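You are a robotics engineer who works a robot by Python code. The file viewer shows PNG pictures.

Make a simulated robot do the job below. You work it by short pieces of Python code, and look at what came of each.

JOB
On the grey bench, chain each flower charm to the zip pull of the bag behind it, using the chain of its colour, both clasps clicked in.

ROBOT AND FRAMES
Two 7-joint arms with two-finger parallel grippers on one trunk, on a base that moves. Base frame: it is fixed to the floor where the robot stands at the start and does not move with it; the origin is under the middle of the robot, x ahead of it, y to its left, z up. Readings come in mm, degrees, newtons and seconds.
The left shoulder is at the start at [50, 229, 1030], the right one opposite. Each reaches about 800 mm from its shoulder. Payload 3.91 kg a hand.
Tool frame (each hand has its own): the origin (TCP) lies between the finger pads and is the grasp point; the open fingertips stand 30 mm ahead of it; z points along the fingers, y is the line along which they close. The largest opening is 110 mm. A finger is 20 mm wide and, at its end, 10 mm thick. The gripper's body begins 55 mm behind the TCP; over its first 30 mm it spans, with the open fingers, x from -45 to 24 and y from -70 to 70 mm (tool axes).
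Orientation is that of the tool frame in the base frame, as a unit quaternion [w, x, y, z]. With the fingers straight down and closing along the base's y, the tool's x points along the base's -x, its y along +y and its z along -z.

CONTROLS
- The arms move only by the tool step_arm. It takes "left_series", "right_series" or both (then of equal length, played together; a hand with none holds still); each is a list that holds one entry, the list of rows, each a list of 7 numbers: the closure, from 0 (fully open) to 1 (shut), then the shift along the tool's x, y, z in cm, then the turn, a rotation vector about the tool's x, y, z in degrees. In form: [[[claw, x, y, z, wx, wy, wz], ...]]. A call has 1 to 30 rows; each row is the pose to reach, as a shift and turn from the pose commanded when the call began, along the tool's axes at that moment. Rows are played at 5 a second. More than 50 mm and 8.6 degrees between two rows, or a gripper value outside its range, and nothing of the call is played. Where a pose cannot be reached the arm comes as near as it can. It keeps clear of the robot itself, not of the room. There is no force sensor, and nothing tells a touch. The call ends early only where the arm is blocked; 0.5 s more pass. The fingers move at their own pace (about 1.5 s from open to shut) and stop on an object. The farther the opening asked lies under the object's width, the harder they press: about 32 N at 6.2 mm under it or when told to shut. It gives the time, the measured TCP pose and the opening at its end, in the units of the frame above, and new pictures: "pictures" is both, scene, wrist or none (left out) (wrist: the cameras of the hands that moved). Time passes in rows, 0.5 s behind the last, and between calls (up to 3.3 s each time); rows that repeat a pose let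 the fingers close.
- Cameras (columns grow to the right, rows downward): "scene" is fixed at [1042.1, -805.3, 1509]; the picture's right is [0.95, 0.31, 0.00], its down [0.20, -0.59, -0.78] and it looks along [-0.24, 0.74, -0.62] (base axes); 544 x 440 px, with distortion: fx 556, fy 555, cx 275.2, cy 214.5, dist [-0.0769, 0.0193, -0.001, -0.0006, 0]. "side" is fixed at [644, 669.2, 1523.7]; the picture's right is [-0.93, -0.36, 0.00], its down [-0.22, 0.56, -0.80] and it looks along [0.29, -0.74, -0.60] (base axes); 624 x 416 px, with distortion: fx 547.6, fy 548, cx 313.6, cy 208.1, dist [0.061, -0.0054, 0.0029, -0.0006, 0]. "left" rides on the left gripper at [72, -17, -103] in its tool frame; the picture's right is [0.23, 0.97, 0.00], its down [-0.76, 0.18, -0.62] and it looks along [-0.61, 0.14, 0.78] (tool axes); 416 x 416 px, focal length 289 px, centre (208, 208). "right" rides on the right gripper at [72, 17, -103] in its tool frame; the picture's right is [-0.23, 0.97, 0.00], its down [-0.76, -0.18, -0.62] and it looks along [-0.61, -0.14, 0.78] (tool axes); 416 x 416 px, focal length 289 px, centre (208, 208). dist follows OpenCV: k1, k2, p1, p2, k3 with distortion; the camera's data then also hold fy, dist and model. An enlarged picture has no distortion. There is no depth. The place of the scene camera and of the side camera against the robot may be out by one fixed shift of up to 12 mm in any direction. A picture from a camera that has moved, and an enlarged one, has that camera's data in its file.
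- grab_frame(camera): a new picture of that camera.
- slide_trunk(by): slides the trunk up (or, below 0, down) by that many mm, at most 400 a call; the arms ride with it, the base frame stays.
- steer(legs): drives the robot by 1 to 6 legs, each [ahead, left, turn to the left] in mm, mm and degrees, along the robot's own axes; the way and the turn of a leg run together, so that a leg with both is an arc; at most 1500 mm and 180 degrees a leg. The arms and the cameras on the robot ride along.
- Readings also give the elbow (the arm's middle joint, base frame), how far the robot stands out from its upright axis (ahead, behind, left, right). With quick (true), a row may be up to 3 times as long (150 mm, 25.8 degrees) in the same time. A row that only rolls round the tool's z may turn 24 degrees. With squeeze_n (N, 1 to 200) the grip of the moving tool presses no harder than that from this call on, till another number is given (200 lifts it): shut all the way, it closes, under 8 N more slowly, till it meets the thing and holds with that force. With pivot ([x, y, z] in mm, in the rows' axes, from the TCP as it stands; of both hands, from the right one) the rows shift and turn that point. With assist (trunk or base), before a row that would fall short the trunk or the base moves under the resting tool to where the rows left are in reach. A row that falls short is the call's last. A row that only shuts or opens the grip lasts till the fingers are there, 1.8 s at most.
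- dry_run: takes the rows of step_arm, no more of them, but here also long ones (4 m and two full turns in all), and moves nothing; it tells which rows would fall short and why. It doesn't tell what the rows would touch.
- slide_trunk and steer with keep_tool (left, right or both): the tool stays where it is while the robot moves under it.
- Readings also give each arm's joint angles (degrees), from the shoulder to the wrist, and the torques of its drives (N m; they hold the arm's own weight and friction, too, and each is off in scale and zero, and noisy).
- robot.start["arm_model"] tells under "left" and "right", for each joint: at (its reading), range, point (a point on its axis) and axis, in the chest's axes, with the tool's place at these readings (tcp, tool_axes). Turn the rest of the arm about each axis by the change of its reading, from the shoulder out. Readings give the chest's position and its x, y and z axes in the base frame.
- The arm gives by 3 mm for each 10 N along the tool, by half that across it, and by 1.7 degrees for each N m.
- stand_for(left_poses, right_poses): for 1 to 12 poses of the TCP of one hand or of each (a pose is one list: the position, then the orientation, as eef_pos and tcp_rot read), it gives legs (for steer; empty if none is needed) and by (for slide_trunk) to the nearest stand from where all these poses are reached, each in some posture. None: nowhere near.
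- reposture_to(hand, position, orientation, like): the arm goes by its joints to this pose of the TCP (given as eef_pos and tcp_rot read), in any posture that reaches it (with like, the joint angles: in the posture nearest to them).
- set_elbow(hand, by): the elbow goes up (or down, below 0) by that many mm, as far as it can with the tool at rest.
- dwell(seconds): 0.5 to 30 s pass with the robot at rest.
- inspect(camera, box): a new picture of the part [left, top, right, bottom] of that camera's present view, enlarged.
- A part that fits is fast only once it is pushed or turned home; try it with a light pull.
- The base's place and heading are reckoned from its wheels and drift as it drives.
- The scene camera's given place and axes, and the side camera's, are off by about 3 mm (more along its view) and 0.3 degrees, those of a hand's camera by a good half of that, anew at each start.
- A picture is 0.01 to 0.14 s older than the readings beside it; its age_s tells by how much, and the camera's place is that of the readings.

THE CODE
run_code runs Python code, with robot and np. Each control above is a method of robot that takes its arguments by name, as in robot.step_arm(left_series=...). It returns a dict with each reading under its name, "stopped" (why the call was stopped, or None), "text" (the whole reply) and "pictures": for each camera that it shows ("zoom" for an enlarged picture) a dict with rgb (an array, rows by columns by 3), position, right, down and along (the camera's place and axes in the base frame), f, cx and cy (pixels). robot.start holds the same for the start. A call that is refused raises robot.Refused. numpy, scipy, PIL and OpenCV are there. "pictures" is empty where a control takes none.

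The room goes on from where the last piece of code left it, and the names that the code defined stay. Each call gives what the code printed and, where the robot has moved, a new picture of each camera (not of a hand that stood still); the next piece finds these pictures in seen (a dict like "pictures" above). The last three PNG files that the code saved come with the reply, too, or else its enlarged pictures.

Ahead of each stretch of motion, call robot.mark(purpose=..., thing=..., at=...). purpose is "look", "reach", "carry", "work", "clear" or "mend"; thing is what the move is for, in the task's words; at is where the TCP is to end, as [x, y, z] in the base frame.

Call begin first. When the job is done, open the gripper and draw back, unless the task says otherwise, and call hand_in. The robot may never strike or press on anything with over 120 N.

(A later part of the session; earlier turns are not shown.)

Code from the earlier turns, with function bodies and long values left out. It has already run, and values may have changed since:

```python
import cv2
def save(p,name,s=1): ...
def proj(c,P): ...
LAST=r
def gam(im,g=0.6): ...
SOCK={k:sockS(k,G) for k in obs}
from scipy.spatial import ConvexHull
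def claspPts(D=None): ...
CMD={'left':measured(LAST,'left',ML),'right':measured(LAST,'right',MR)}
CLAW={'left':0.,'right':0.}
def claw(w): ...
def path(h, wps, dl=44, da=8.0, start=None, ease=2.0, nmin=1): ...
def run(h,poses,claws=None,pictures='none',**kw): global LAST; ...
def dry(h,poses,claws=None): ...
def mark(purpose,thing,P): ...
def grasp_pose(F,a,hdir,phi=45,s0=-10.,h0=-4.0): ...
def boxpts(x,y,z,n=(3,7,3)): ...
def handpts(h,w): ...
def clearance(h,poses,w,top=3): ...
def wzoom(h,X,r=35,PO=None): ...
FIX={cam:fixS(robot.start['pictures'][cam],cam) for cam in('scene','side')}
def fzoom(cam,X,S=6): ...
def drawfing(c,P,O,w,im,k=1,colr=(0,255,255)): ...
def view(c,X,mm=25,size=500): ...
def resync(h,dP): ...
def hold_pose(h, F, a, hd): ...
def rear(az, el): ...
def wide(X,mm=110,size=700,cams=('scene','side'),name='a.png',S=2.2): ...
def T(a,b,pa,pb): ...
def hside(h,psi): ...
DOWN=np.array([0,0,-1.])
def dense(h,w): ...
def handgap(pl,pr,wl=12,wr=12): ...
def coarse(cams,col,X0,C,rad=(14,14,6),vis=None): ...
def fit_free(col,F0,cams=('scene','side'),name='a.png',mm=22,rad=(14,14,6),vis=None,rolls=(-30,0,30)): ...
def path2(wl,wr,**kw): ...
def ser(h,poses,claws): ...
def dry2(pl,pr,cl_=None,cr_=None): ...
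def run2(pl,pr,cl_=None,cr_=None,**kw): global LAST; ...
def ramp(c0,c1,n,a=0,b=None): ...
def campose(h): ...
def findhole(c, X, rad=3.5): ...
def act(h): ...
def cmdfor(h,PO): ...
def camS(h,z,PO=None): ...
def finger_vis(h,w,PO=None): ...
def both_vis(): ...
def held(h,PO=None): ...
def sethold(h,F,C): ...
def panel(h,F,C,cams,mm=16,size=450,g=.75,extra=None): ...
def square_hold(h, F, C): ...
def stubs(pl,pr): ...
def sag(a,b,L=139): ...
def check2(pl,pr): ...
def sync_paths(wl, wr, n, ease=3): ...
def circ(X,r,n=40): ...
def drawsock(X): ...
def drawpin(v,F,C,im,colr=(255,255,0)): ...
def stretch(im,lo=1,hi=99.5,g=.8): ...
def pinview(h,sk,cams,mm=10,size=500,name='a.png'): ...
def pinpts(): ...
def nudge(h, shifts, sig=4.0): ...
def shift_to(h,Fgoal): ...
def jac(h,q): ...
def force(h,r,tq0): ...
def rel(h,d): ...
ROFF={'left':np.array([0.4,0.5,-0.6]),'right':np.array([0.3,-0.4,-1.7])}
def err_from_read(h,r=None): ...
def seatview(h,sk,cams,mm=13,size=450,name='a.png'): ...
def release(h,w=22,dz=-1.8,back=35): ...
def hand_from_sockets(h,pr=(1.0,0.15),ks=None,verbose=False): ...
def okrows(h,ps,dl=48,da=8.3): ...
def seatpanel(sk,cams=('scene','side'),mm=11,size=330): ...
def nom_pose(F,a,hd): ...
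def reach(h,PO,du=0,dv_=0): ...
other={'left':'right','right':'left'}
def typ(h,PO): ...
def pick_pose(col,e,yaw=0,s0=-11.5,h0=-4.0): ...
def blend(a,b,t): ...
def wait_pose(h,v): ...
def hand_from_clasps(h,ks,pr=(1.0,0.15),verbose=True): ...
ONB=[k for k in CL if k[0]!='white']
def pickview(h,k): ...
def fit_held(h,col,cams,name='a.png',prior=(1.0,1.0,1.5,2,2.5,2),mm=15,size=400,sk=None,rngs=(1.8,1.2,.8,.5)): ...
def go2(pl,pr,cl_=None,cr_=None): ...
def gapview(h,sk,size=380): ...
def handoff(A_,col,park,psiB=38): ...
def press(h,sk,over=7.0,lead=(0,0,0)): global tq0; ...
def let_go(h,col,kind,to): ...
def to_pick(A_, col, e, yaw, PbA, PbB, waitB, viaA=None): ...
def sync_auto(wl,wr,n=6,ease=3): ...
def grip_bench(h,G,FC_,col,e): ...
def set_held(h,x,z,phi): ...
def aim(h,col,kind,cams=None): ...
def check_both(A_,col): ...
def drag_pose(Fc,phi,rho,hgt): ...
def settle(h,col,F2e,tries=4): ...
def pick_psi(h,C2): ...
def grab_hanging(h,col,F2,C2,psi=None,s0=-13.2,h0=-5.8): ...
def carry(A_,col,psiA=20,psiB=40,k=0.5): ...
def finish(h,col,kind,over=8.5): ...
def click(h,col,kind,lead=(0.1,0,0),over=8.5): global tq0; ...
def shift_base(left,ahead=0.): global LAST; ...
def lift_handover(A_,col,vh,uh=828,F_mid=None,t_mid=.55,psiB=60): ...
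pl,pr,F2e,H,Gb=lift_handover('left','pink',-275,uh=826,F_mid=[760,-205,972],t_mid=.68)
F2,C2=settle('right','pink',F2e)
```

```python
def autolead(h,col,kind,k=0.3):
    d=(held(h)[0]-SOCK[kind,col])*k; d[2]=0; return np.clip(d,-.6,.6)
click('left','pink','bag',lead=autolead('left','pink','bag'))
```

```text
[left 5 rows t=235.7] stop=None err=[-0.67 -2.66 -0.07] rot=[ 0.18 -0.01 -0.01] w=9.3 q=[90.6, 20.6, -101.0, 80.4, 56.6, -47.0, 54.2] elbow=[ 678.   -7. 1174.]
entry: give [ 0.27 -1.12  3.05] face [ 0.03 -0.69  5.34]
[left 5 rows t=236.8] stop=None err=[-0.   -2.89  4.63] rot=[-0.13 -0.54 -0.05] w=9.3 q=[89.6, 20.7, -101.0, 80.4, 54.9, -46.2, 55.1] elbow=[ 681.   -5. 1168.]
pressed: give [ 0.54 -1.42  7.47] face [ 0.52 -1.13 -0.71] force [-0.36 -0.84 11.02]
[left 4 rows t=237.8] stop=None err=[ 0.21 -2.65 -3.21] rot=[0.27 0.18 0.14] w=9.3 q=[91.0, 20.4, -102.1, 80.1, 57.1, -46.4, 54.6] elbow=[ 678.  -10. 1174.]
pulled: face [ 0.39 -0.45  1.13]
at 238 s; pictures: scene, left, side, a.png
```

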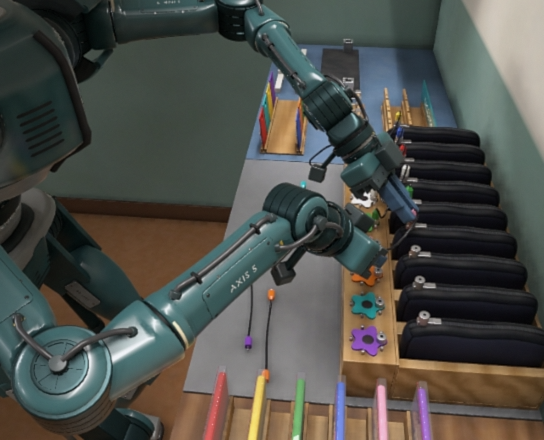

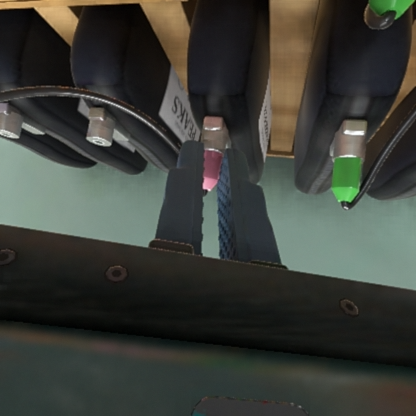

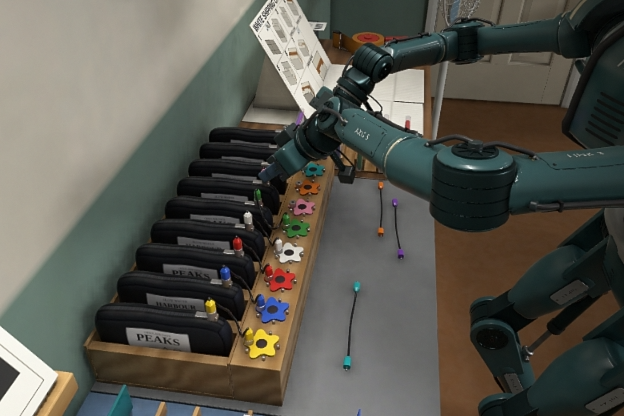

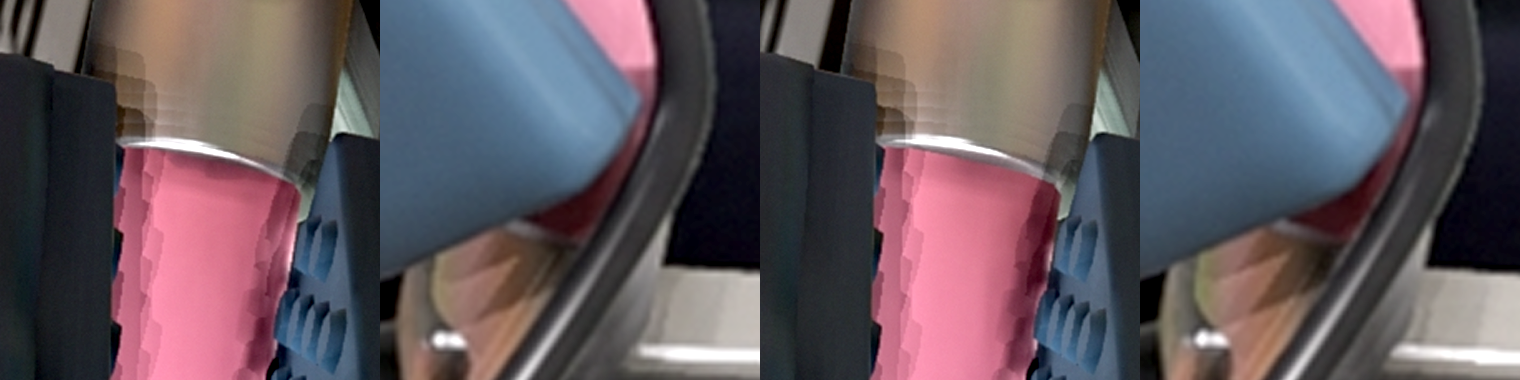

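```python
def handoff(A_,col,park,psiB=38,lift=25,above=None):
    B_=other[A_]; sg=1 if A_=='left' else -1; ch=SOCK['charm',col]
    dz=-(held(A_)[0][2]-SOCK['bag',col][2])+0.5
    ps,cw,Pb=release(A_,w=22,dz=float(np.clip(dz,-2.5,0)))
    hv=typ(B_,hold_pose(B_,ch+[0,0,14.5],DOWN,hside(B_,psiB))); up=(hv[0]+[0,-2*sg,15],hv[1])
    mid=(Pb[0]+[-55,40*sg,lift],blend(Pb,park,.12)[1])
    w3=blend(mid,park,.7) if above is None else (park[0]+above,blend(mid,park,.95)[1])
    wa=[Pb,mid,w3,park]; wb=[rel(B_,[0,3*sg,0]),rel(B_,[2,25*sg,0]),up,hv]
    mark('clear','%s chain'%col,park[0]); run(A_,ps[:2],cw[:2])
    pl,pr=sync_auto(*((wa,wb) if A_=='left' else (wb,wa)),12); pa=pl if A_=='left' else pr
    g=min(handgap(a,b,22,22) for a,b in zip(pl,pr)); ca=clearance(A_,pa[3:],22,3); print('rows',len(pl),'gap',g,ca); assert g>25 and ca[0][0][0]>10
    mark('carry','%s chain to the %s charm'%(col,col),hv[0]-[0,0,14]); go2(pl,pr)
G,FC_=pick_pose('teal','S',0,-12.3,-3.7)
ROFF['left']+=[0.5,0.7,0]
handoff('left','pink',typ('left',(G[0]+[0,0,25],G[1])),above=np.array([0,8,50]))
aim('right','pink','charm')
```

```text
[left 2 rows t=238.5] stop=None err=[ 0.36 -4.34 -1.2 ] rot=[0.27 0.21 0.07] w=21.5 q=[91.1, 20.2, -102.0, 79.9, 57.2, -46.5, 54.5] elbow=[ 679.   -8. 1170.]
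rows 21 gap 62.4 [((27.8, 17), ('fing', 'bench')), ((28.9, 16), ('body', 'shelf')), ((38.9, 16), ('body', 'charms'))]
[left 21 rows t=243.1] stop=None err=[ 1.81 -2.06  0.33] rot=[0.22 0.17 0.11] w=21.5 q=[66.4, 50.3, -89.2, 88.6, 119.8, -49.6, 107.5] elbow=[ 576.  127. 1088.]
[right 21 rows t=243.1] stop=None err=[ 1.41 -0.83  1.69] rot=[ 0.23 -0.2   0.03] w=9.5 q=[65.5, 21.5, -72.2, 86.2, 47.7, -55.1, 27.4] elbow=[ 655. -654. 1056.]
[('charm', 'pink'), ('charm', 'orange')] max res 0.2 vision-read [ 0.88  2.11 -0.57  0.01 -0.01 -0.  ]
right held [ 4.5  0.  35.4] phi 44.4
right held [ 4.83 -0.25 34.57] phi 44.3 lean 0.0 moved [-0.49 -0.7   0.36] n [23, 31]
right head px [220. 297.] hole px [180. 103.]
side head px [585. 126.] hole px [615. 273.]
pin head - socket [1.05 1.04 9.77]
at 243 s; pictures: scene, right, left, side, a.png
```

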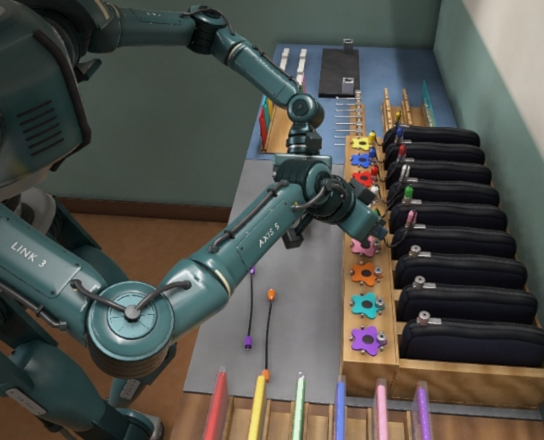

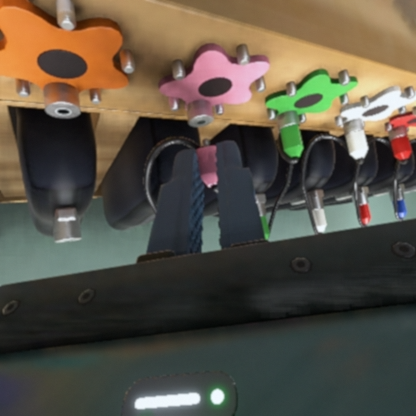

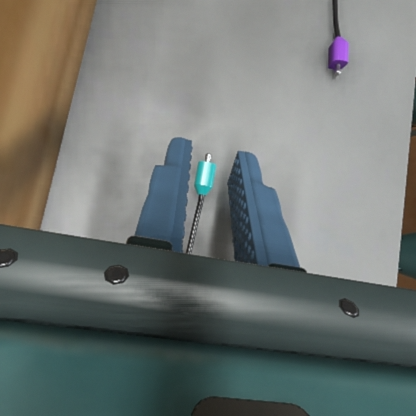

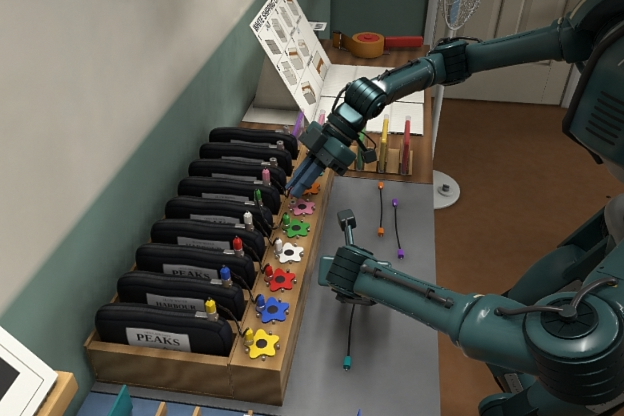

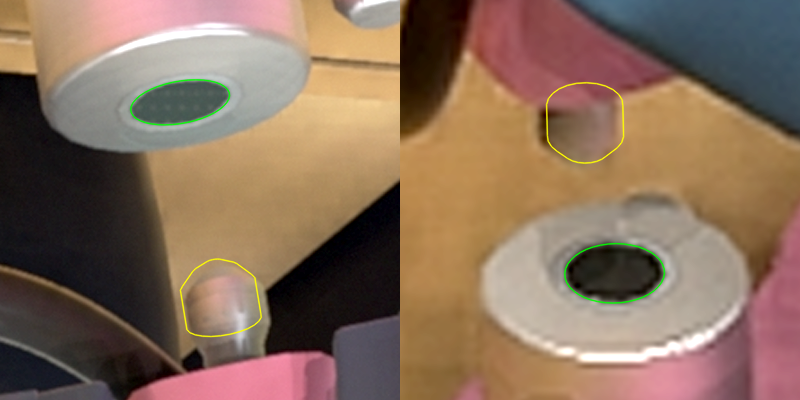

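```python
click('right','pink','charm',lead=autolead('right','pink','charm'))
```

```text
[right 5 rows t=244.4] stop=None err=[ 1.51 -1.75  4.08] rot=[ 0.29 -0.45 -0.07] w=9.5 q=[64.3, 21.7, -72.5, 85.9, 46.7, -54.0, 27.4] elbow=[ 654. -652. 1051.]
entry: give [ 0.21 -0.96  2.41] face [ 0.62 -0.63  4.68]
[right 5 rows t=245.6] stop=None err=[ 1.03 -1.92  8.98] rot=[ 0.54 -0.77 -0.  ] w=9.5 q=[63.5, 21.7, -72.6, 85.6, 45.8, -52.9, 27.4] elbow=[ 653. -652. 1047.]
pressed: give [ 0.02 -0.74  7.08] face [ 0.6  -0.29 -1.18] force [ 1.57 -0.35 11.1 ]
[right 4 rows t=246.5] stop=None err=[ 1.25 -0.82  1.42] rot=[ 0.25 -0.12  0.02] w=9.5 q=[64.0, 21.6, -72.4, 85.8, 46.6, -54.0, 27.3] elbow=[ 653. -649. 1050.]
pulled: face [0.7  0.33 1.53]
at 247 s; pictures: scene, right, side, a.png
```

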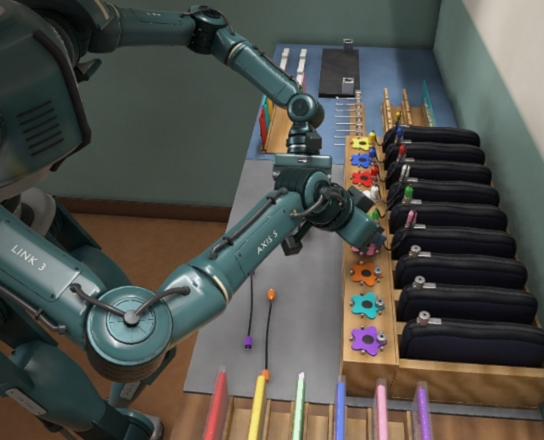

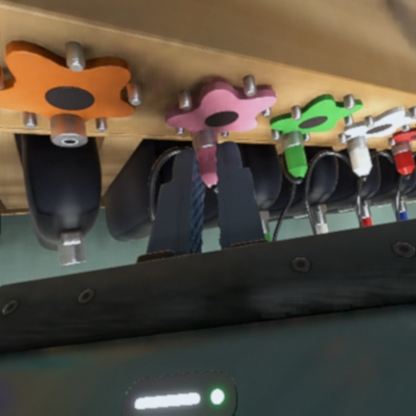

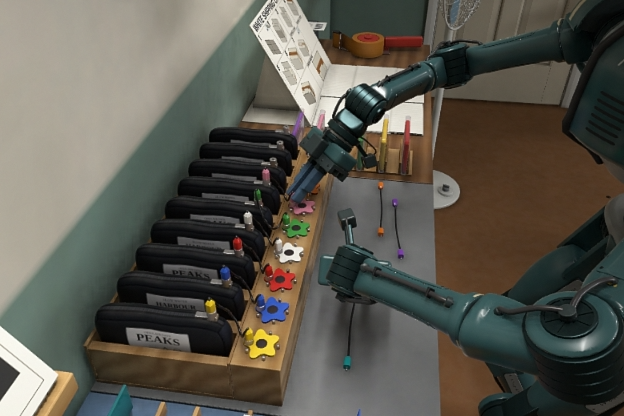

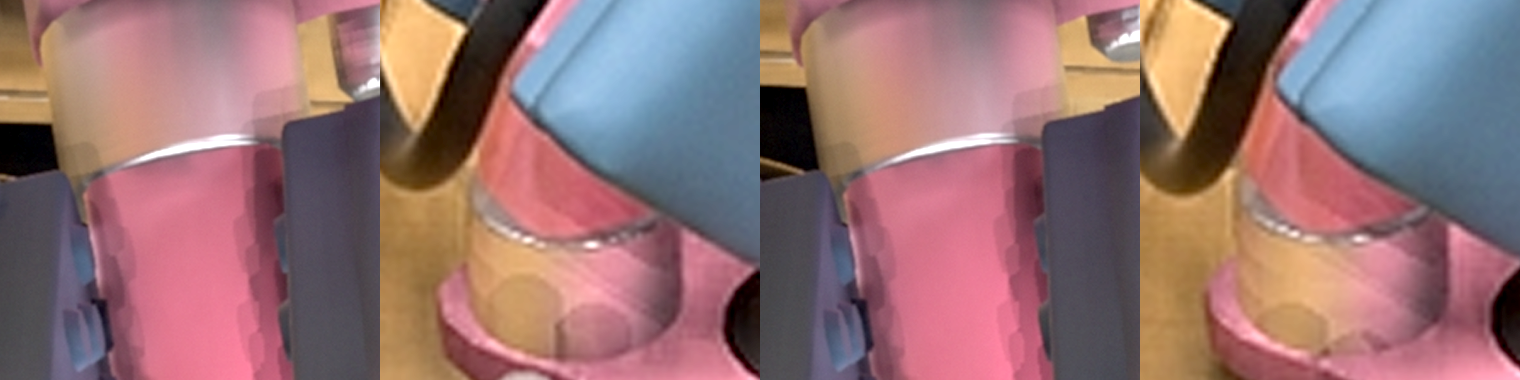

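```python
import inspect as _i
waitB=nom_pose([832,-400,925],DOWN,hside('right',57))
print(waitB[0],clearance('right',[waitB],30,3),handgap(CMD['left'],waitB,22,30))
Pb=let_go('right','pink','charm',waitB[0])
mb=blend(Pb,waitB,.5); mb=(mb[0]+[0,-3,18],mb[1])
ps=path('right',[Pb,mb,waitB])
print(len(ps),clearance('right',ps[2:],30,3),min(handgap(CMD['left'],p,22,30) for p in ps))
assert clearance('right',ps[2:],30,3)[0][0][0]>5
run('right',ps,ramp(CLAW['right'],claw(30),len(ps),3))
hand_from_clasps('left',ONB); pickview('left',('teal','S'))
```

```text
[ 818.37 -420.99  950.03] [((44.9, 0), ('cam', 'holder')), ((55.6, 0), ('fing', 'shelf')), ((58.7, 0), ('fing', 'charms'))] 205.3
[right 2 rows t=247.2] stop=None err=[ 1.1  -1.16  1.83] rot=[ 0.22 -0.21 -0.01] w=20.6 q=[63.9, 21.6, -72.4, 85.8, 46.5, -53.9, 27.2] elbow=[ 654. -653. 1046.]
6 [((43.4, 0), ('fing', 'charms')), ((44.9, 3), ('cam', 'holder')), ((53.4, 0), ('fing', 'shelf'))] 112.2
[right 6 rows t=248.9] stop=None err=[ 0.21 -0.48  1.29] rot=[ 0.09 -0.43 -0.59] w=29.3 q=[60.6, 50.4, -70.5, 113.2, 68.4, -48.4, 4.1] elbow=[ 573. -783. 1072.]
[('teal', 'S'), ('purple', 'N')] vision-read [ 0.03  0.97 -0.55  0.07 -0.05  0.19] ERR [ 2.05  0.73 -0.58  0.35 -0.08  0.1 ]
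at 249 s; pictures: scene, right, side, a.png
```

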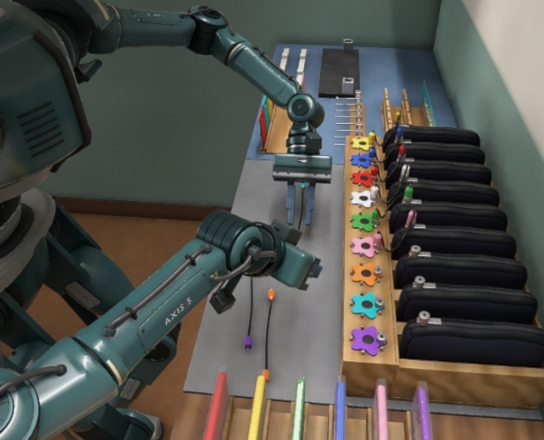

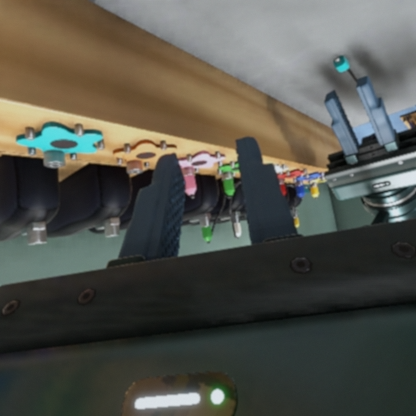

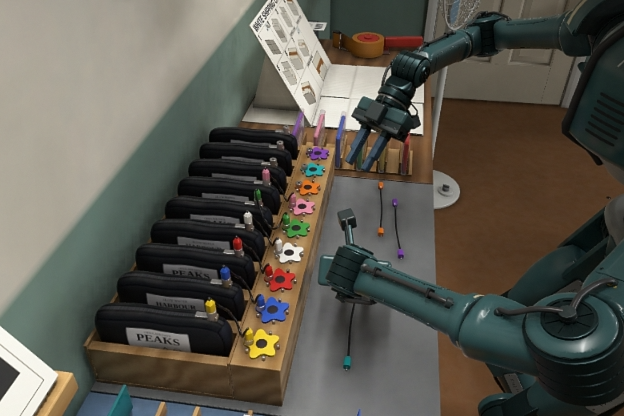

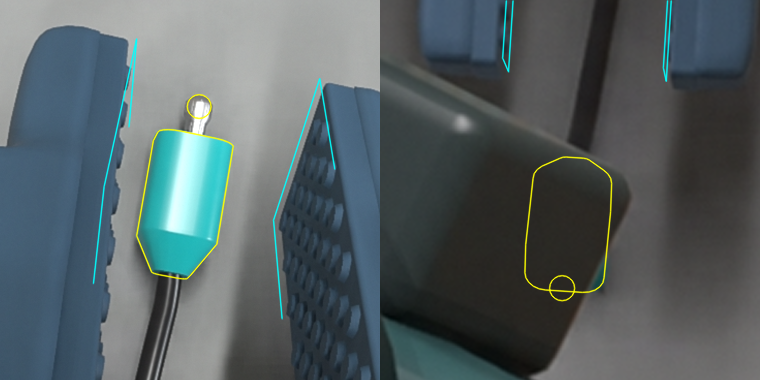

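```python
mark('reach','teal chain',G[0])
grip_bench('left',G,FC_,'teal','S')
```

```text
[left 6 rows t=250.2] stop=None err=[-0.26 -0.85 -0.4 ] rot=[ 0.27 -0.04 -0.06] w=21.4 q=[64.2, 49.1, -90.3, 86.4, 120.5, -47.6, 104.2] elbow=[ 575.  125. 1076.]
before closing [ 2.74 -1.6  36.36] corner above bench 0.8
[left 1 rows t=251.0] stop=None err=[-0.63 -0.43 -0.39] rot=[ 0.22  0.02 -0.11] w=9.6 q=[64.2, 49.2, -90.3, 86.4, 120.6, -47.7, 104.1] elbow=[ 575.  125. 1076.]
left held [ 2.72  0.   36.41] phi 45.2
left held [ 2.87  0.04 36.54] phi 45.2 lean 0.1 moved [-0.04 -0.2   0.01] n [24, 0]
at 251 s; pictures: scene, left, side, a.png
```

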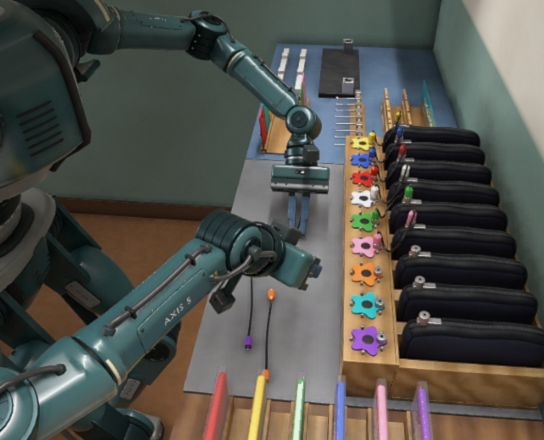

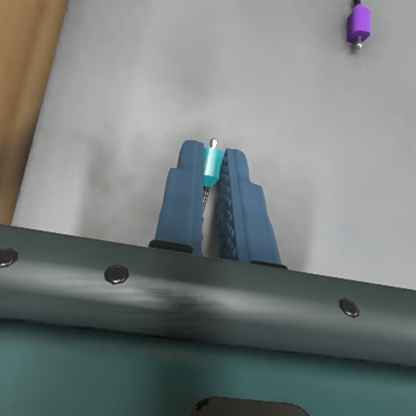

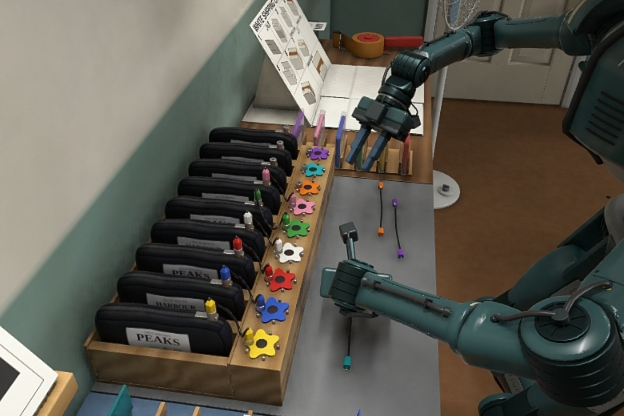

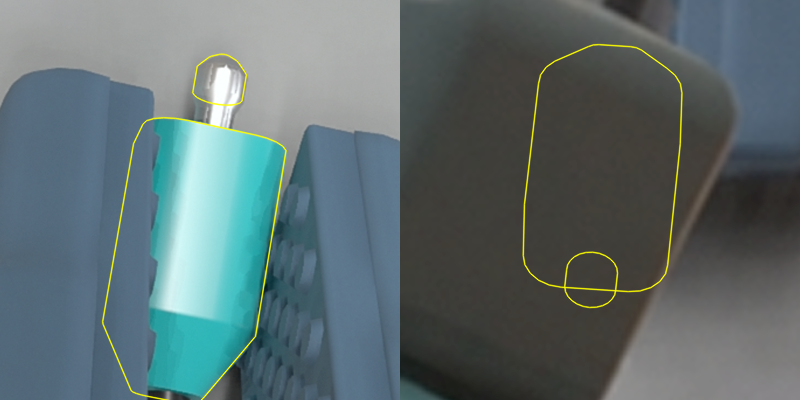

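```python
pl,pr,F2e,H,Gb=lift_handover('left','teal',-345,uh=826,F_mid=[818,-262,970],t_mid=.66)
print([np.round(held('left',p)[0]).astype(int).tolist() for p in pl]); print(F2e)
mark('carry','teal chain',H[0]); r=go2(pl,pr)
```

```text
left held [ 2.87  0.   36.54] phi 45.2
21 gap 65.6 [((31.0, 0), ('body', 'shelf')), ((38.0, 0), ('body', 'charms'))] [((14.7, 17), ('cam', 'holder')), ((42.7, 15), ('fing', 'shelf'))]
[[802, -199, 813], [801, -195, 829], [801, -194, 847], [801, -195, 867], [801, -198, 886], [802, -203, 902], [804, -208, 916], [806, -214, 928], [808, -221, 938], [811, -229, 948], [813, -238, 956], [815, -248, 962], [817, -258, 968], [819, -268, 972], [820, -281, 977], [822, -295, 980], [823, -311, 983], [824, -326, 985], [825, -336, 986], [825, -343, 986], [826, -345, 986]]
[ 834.94 -349.82  845.4 ]
[left 21 rows t=255.7] stop=None err=[ 0.21 -1.92 -2.  ] rot=[ 0.1  -0.15  0.  ] w=9.7 q=[97.7, 19.2, -94.9, 100.0, 78.1, -72.0, 53.3] elbow=[ 680.  -11. 1208.]
[right 21 rows t=255.7] stop=None err=[ 2.06 -0.62 -0.24] rot=[ 0.17 -0.32 -0.46] w=29.3 q=[52.8, 45.7, -74.5, 107.4, 62.1, -40.8, 0.0] elbow=[ 572. -768. 1037.]
at 256 s; pictures: scene, right, left, side
```

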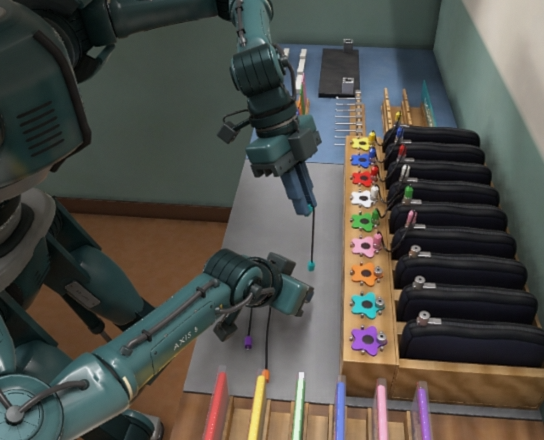

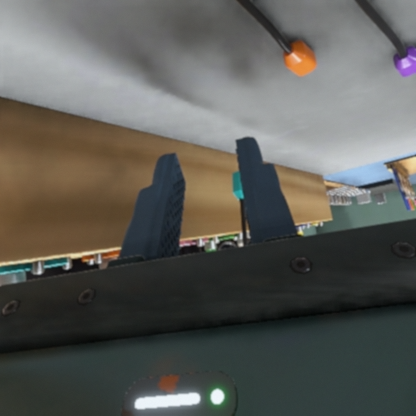

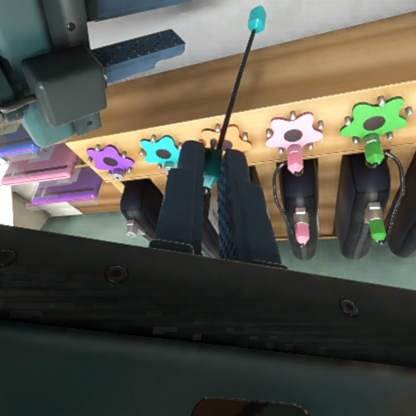

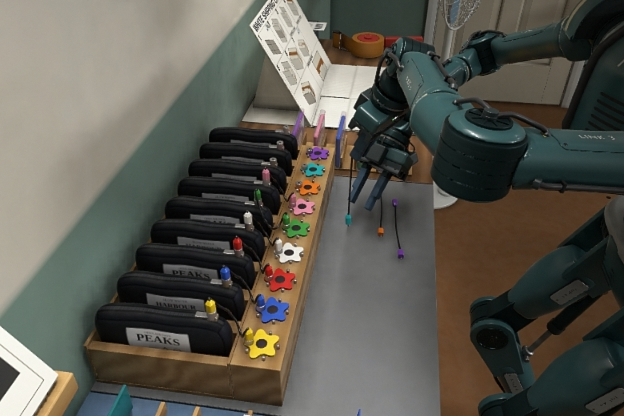

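```python
F2,C2=settle('right','teal',F2e); print(F2,C2,pick_psi('right',C2))
```

```text
free clasp [ 835.25 -346.13  844.46] axis [-0.08  0.02 -1.  ] face az 6.6 score 155
free clasp [ 835.2  -347.5   844.39] axis [-0.07  0.01 -1.  ] face az 6.4 score 146
free clasp [ 835.18 -347.72  844.35] axis [-0.07  0.   -1.  ] face az 7.0 score 145
[ 835.18 -347.72  844.35] [[ 0.99  0.12 -0.07]
 [ 0.12 -0.99  0.  ]
 [-0.07 -0.01 -1.  ]] 86.0
at 259 s; pictures: scene, side, a.png
```

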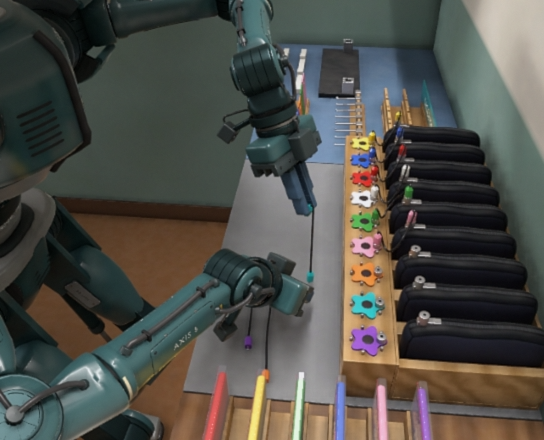

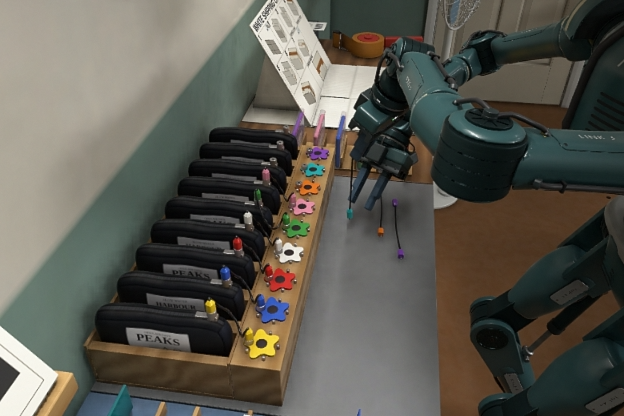

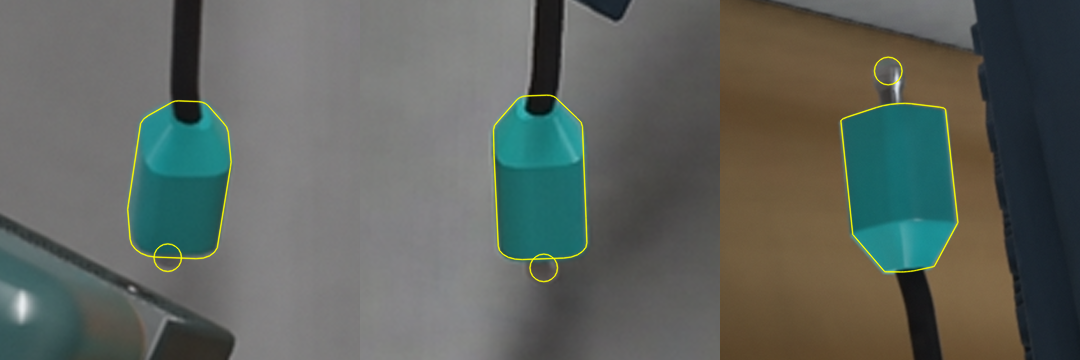

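```python
hand_from_sockets('left')
if grab_hanging('right','teal',F2,C2,s0=-13.4,h0=-5.6): check_both('left','teal')
```

```text
psi 86.0 gap 41.0 [((10.4, 5), ('body', 'shelf'))]
[right 7 rows t=260.8] stop=None err=[ 1.76 -0.74  0.94] rot=[ 0.14 -0.2  -0.34] w=25.5 q=[59.4, 35.5, -74.6, 87.1, 97.6, -51.3, -48.7] elbow=[ 616. -721. 1042.]
free clasp [ 835.03 -348.1   844.39] axis [-0.08  0.03 -1.  ] face az 5.2 score 146
before closing [ 4.8   0.44 35.65] moved [-0.15 -0.39  0.03]
[right 1 rows t=262.2] stop=None err=[ 1.98 -0.89  0.83] rot=[ 0.06 -0.14 -0.4 ] w=9.8 q=[59.4, 35.5, -74.6, 87.1, 97.5, -51.3, -48.6] elbow=[ 616. -721. 1042.]
right held [ 4.8   0.   35.65] phi 43.7
right held [ 3.51 -0.05 35.36] phi 43.3 lean 0.1 moved [0.09 0.71 1.12] n [26, 37, 22]
at 262 s; pictures: scene, right, side, a.png
```

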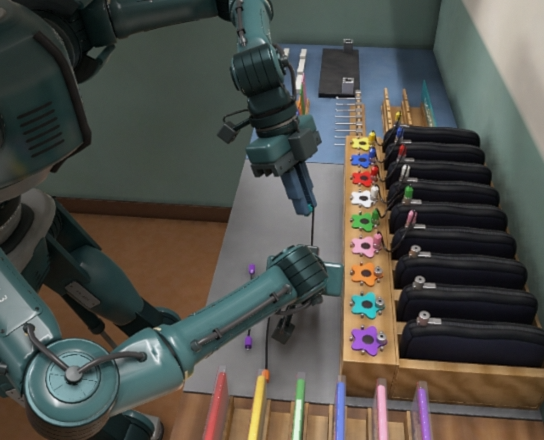

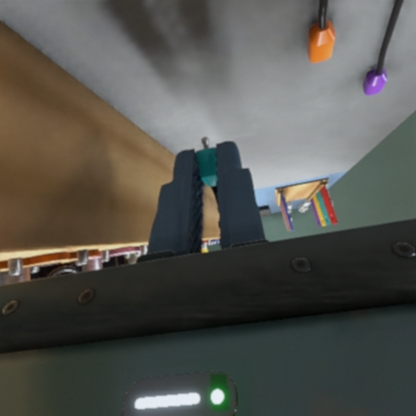

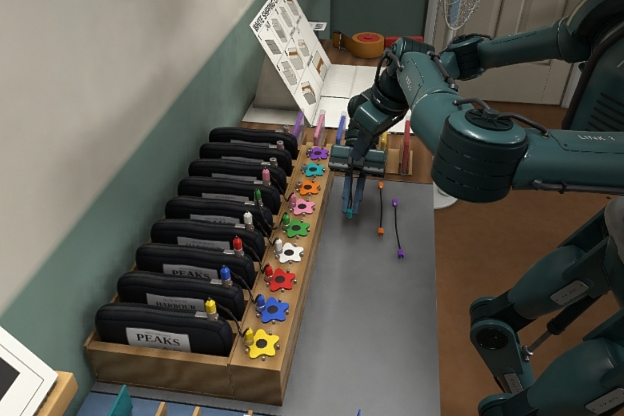

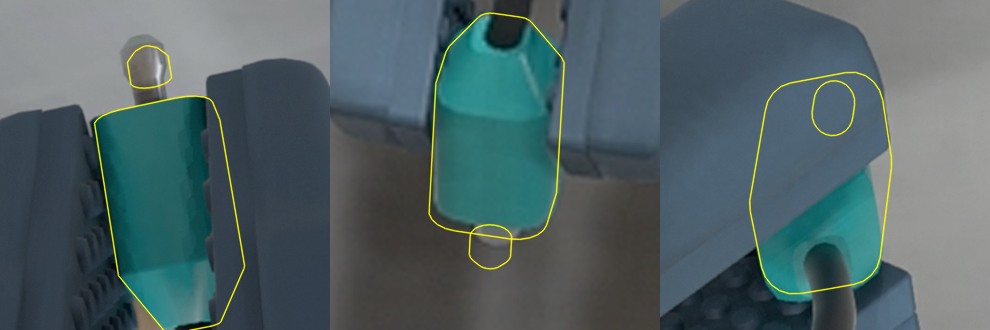

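```python
hand_from_clasps('right',ONB)
set_held('right',4.6,35.0,46)
fit_held('right','teal',('right','side','left'),name='a.png',prior=(1.2,.4,1,.4,3.0,1),size=400)
```

```text
[('orange', 'N'), ('purple', 'N')] vision-read [ 0.96  0.5   0.23  0.01 -0.02  0.1 ] ERR [ 2.47 -0.09 -0.06  0.05 -0.16 -0.26]
right held [ 4.91  0.17 33.88] phi 51.3 lean 0.1 moved [-0.24 -0.99  0.58] n [28, 46, 20]
at 263 s; pictures: a.png
```

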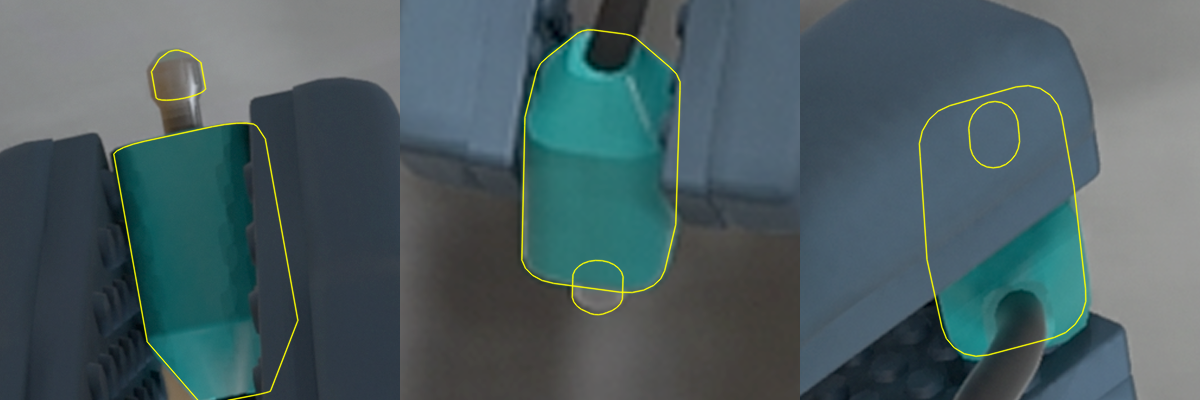

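```python
F,C=held('right'); P,O=act('right'); ims=[]
for c in ('side','left','right'):
    cc=fzoom(c,F) if c in FIX else wzoom(c,F,35)
    v=view(cc,F-C[:,2]*5,17,510); im=gam(v['rgb'],.65); drawfing(v,P,O,LAST['right_opening'] if 'right_opening' in LAST else 9.8,im)
    p=proj(v,claspPts()@C.T+F); cv2.polylines(im,[((p[ConvexHull(p).vertices]-.5)*16).astype(np.int32)],True,(255,255,0),1,cv2.LINE_AA,4)
    ims.append(im)
save(np.hstack(ims),'a.png')
```

```text
at 263 s; pictures: a.png
```

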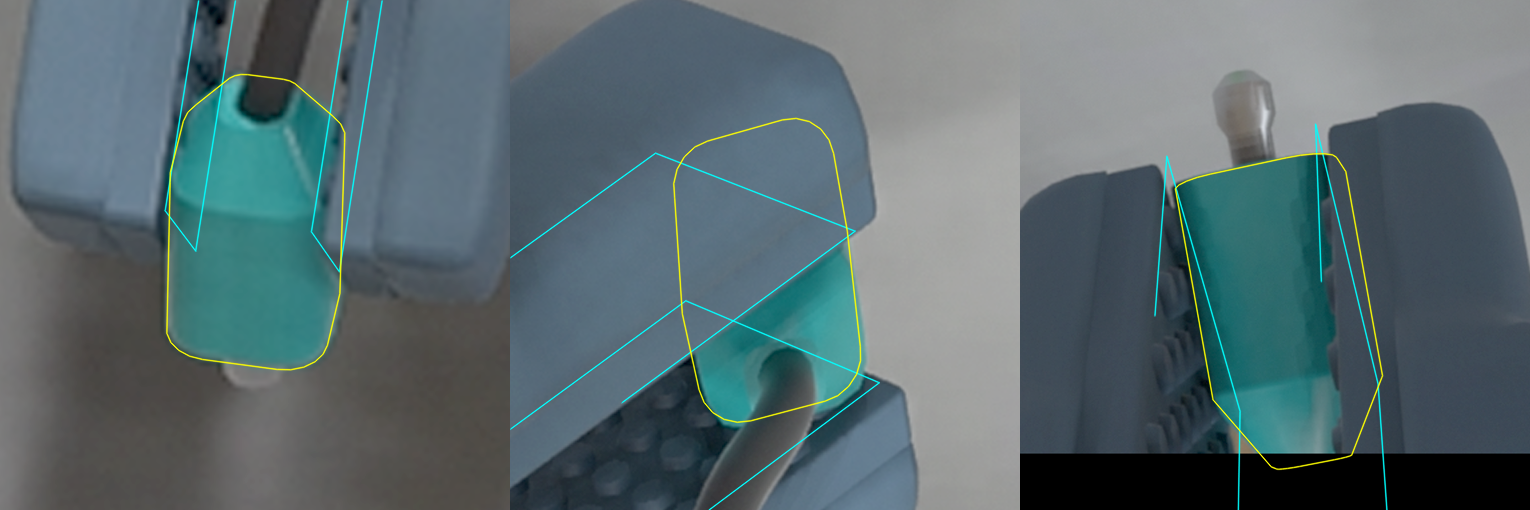

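```python
carry('left','teal',psiA=20,psiB=40)
```

```text
left held [ 2.87  0.   36.54] phi 45.2
right held [ 4.91  0.   33.88] phi 51.3
rows 14 gap 47.2 span [137 132 122 111 103  99 100 102 106 111 115 116 114 113] [((14.5, 13), ('fing', 'pulls'))] [((0.1, 4), ('cam', 'holder'))]
[left 14 rows t=265.8] stop=None err=[ 0.36 -4.2  -2.5 ] rot=[ 0.31 -0.06  0.02] w=9.6 q=[89.6, -2.5, -98.6, 61.2, 56.1, -52.6, 58.3] elbow=[ 690. -129. 1167.]
[right 14 rows t=265.8] stop=None err=[ 0.37 -0.72  1.04] rot=[ 0.22 -0.25 -0.47] w=9.8 q=[63.1, 57.8, -69.2, 97.7, 78.1, -37.9, -2.8] elbow=[ 550. -807. 1095.]
[('bag', 'orange'), ('bag', 'teal'), ('bag', 'purple')] max res 0.5 vision-read [-0.43  0.59  0.22 -0.08  0.    0.11]
left held [ 2.87  0.   36.54] phi 45.2
left held [ 3.44 -0.18 35.45] phi 45.5 lean 0.1 moved [-1.17  0.23  0.36] n [26, 30]
left head px [182. 260.] hole px [218. 140.]
scene head px [596. 152.] hole px [604. 247.]
right head px [1019.  266.] hole px [981. 134.]
pin head - socket [-1.53 -0.48  6.98]
at 266 s; pictures: scene, right, left, side, a.png
```

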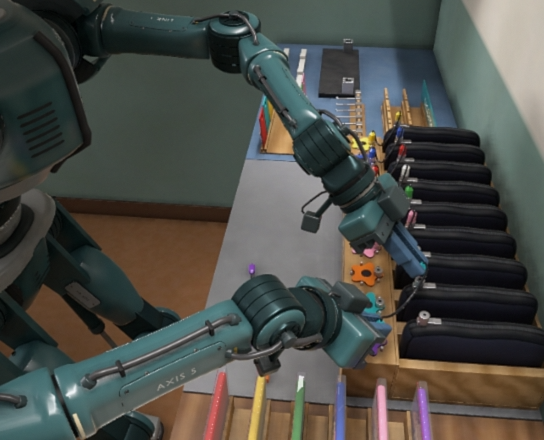

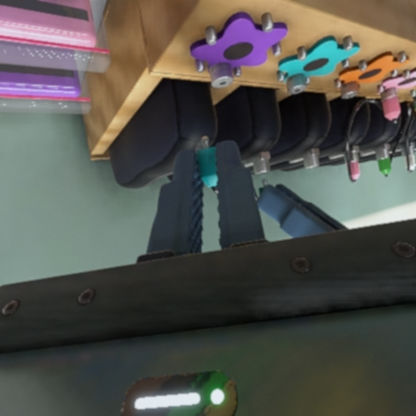

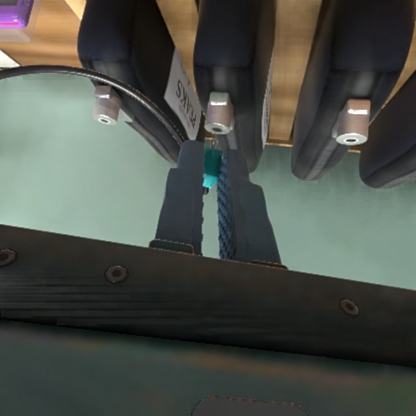

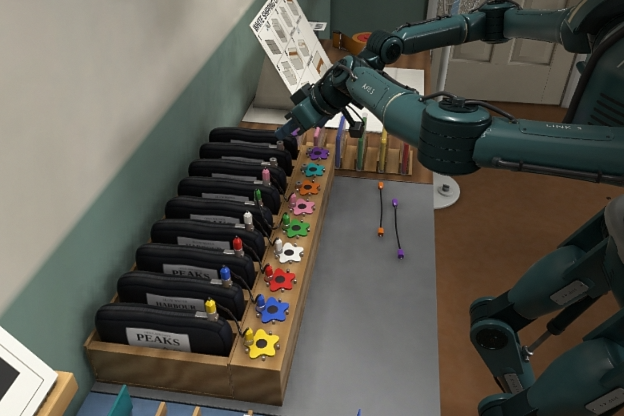

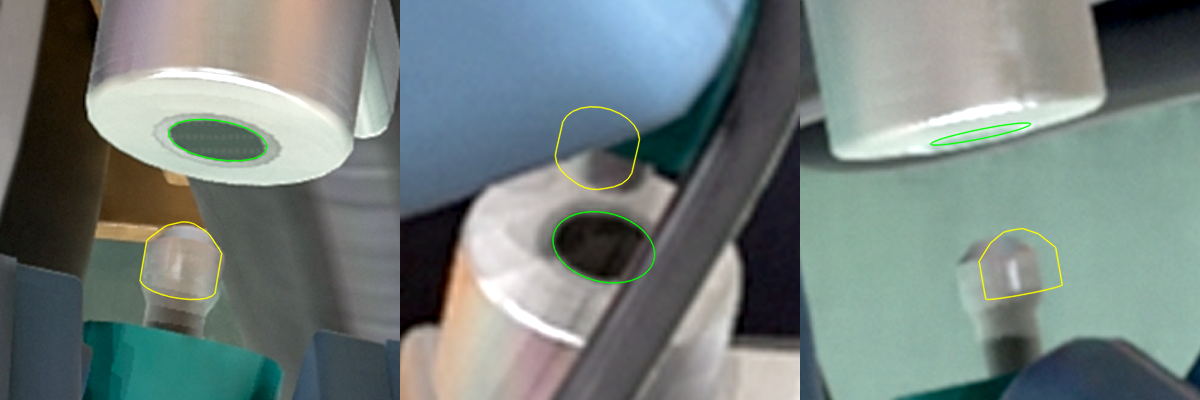

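```python
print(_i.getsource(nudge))
nudge('left',{'left':(1,3),'scene':(12,3),'right':(-8,4)})
pinview('left',SOCK['bag','teal'],('left','scene','right'),size=400)
a=robot.start['pictures']['scene']['rgb']; b=robot.grab_frame(camera='scene')['pictures']['scene']['rgb']
save(cv2.resize(np.vstack([a[340:440,170:450],b[340:440,170:450]]),None,fx=4,fy=4,interpolation=cv2.INTER_CUBIC),'b.png')
```

```text
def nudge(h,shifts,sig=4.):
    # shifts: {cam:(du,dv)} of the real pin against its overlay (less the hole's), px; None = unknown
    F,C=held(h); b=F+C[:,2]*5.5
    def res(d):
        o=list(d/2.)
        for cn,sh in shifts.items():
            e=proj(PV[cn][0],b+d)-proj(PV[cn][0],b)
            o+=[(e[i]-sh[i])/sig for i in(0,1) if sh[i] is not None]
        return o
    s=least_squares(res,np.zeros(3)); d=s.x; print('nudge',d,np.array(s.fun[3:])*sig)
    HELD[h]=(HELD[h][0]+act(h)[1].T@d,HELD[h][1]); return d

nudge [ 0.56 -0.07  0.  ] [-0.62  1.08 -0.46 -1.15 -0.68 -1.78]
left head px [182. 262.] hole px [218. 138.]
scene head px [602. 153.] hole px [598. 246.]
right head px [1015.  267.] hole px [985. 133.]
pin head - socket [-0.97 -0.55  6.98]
at 266 s; pictures: a.png, b.png
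```

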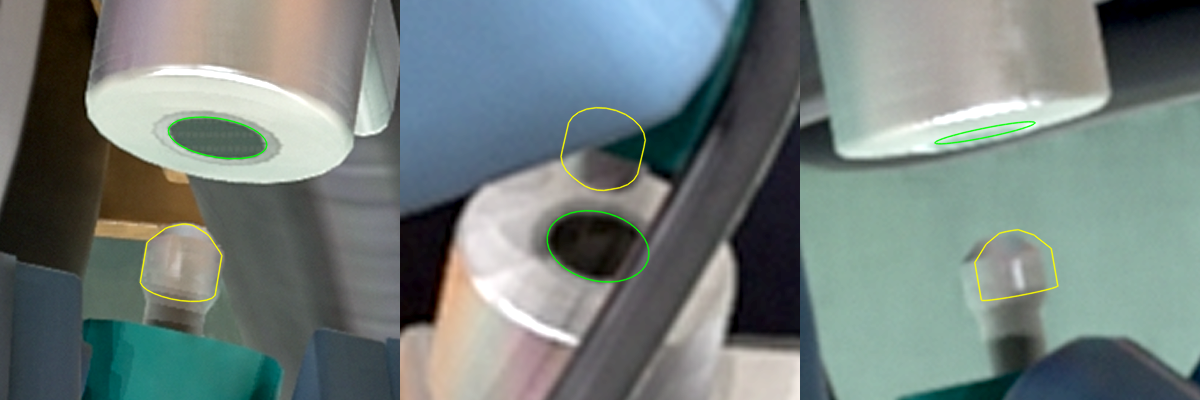

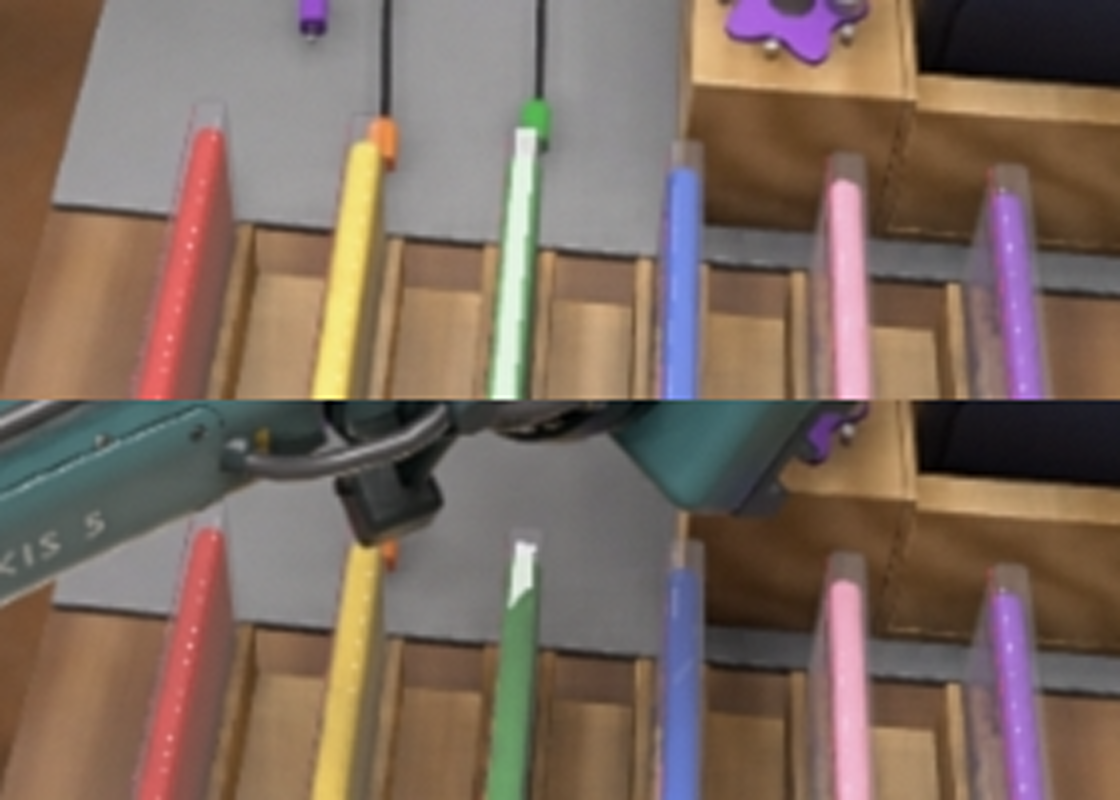

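```python
click('left','teal','bag',lead=autolead('left','teal','bag'))
```

```text
[left 5 rows t=267.3] stop=None err=[-0.52 -3.44  0.85] rot=[ 0.11 -0.28 -0.15] w=9.6 q=[88.7, -2.3, -98.9, 61.3, 54.9, -51.8, 58.9] elbow=[ 689. -129. 1161.]
entry: give [-0.67  0.7   3.91] face [-0.83  0.34  6.26]
[left 5 rows t=268.4] stop=None err=[ 0.1  -3.81  5.24] rot=[-0.16 -0.83 -0.17] w=9.6 q=[87.4, -2.6, -99.8, 60.6, 53.2, -50.3, 60.1] elbow=[ 688. -130. 1159.]
pressed: give [-0.42  0.16  7.96] face [-0.37 -0.32 -0.18] force [-1.99  0.22 12.  ]
[left 4 rows t=269.5] stop=None err=[ 0.58 -3.38 -4.18] rot=[ 0.13  0.06 -0.13] w=9.6 q=[87.6, -2.7, -99.3, 60.3, 54.5, -51.1, 58.9] elbow=[ 689. -129. 1162.]
pulled: face [0.16 0.57 0.43]
at 270 s; pictures: scene, left, side, a.png
```

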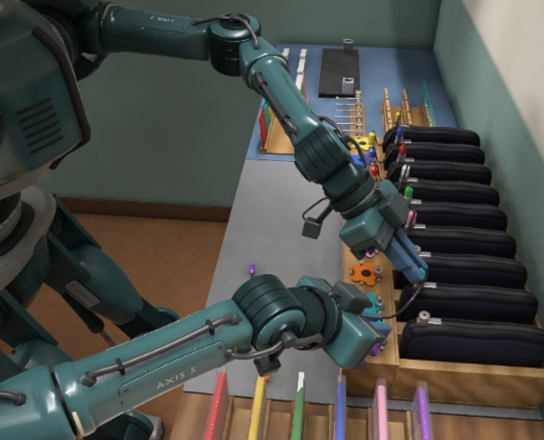

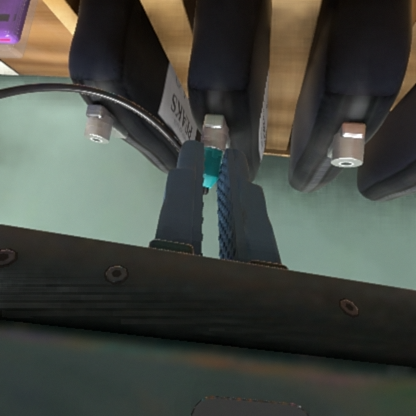

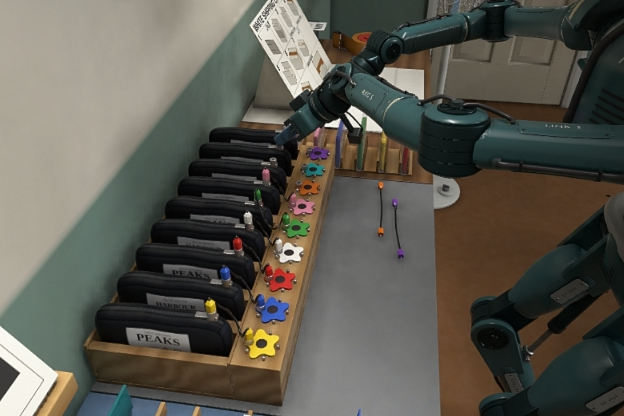

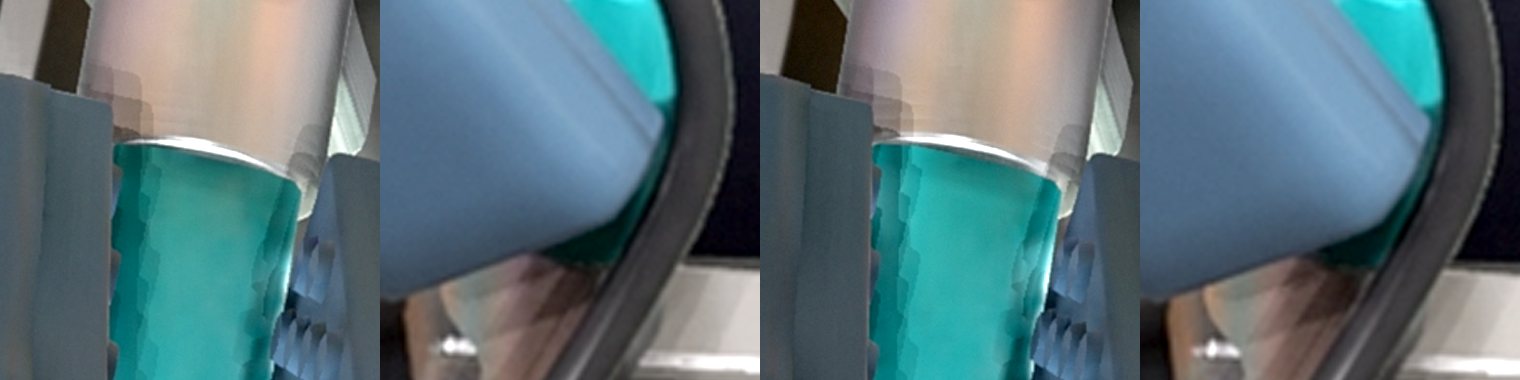

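```python
park=nom_pose([830,-255,935],DOWN,hside('left',55))
handoff('left','teal',park)
aim('right','teal','charm')
```

```text
[left 2 rows t=270.2] stop=None err=[ 1.01 -2.96 -3.77] rot=[ 0.2   0.03 -0.04] w=21.5 q=[87.6, -2.7, -99.3, 60.2, 54.5, -51.1, 58.8] elbow=[ 689. -129. 1162.]
rows 12 gap 66.0 [((66.6, 6), ('fing', 'charms')), ((66.6, 7), ('fing', 'shelf')), ((69.3, 0), ('fing', 'pulls'))]
[left 12 rows t=272.9] stop=None err=[-0.34 -1.93 -1.35] rot=[ 0.23 -0.27  0.11] w=21.5 q=[94.5, 48.5, -111.5, 113.6, 70.2, -28.6, 20.2] elbow=[ 598.  124. 1188.]
[right 12 rows t=272.9] stop=None err=[ 1.2  -0.39  1.15] rot=[ 0.23 -0.22 -0.23] w=9.8 q=[60.6, 43.8, -70.8, 95.8, 55.7, -39.8, 17.4] elbow=[ 597. -759. 1066.]
[('charm', 'orange'), ('charm', 'teal'), ('charm', 'purple')] max res 1.6 vision-read [ 0.76  1.52  0.05  0.02 -0.01  0.11]
right held [ 4.91  0.   33.88] phi 51.3
right held [ 5.5  -0.   33.22] phi 51.6 lean 0.1 moved [-0.69 -0.55 -0.05] n [26, 28]
right head px [220. 296.] hole px [180. 104.]
side head px [593. 121.] hole px [607. 279.]
pin head - socket [0.51 0.59 9.63]
at 273 s; pictures: scene, right, left, side, a.png
```

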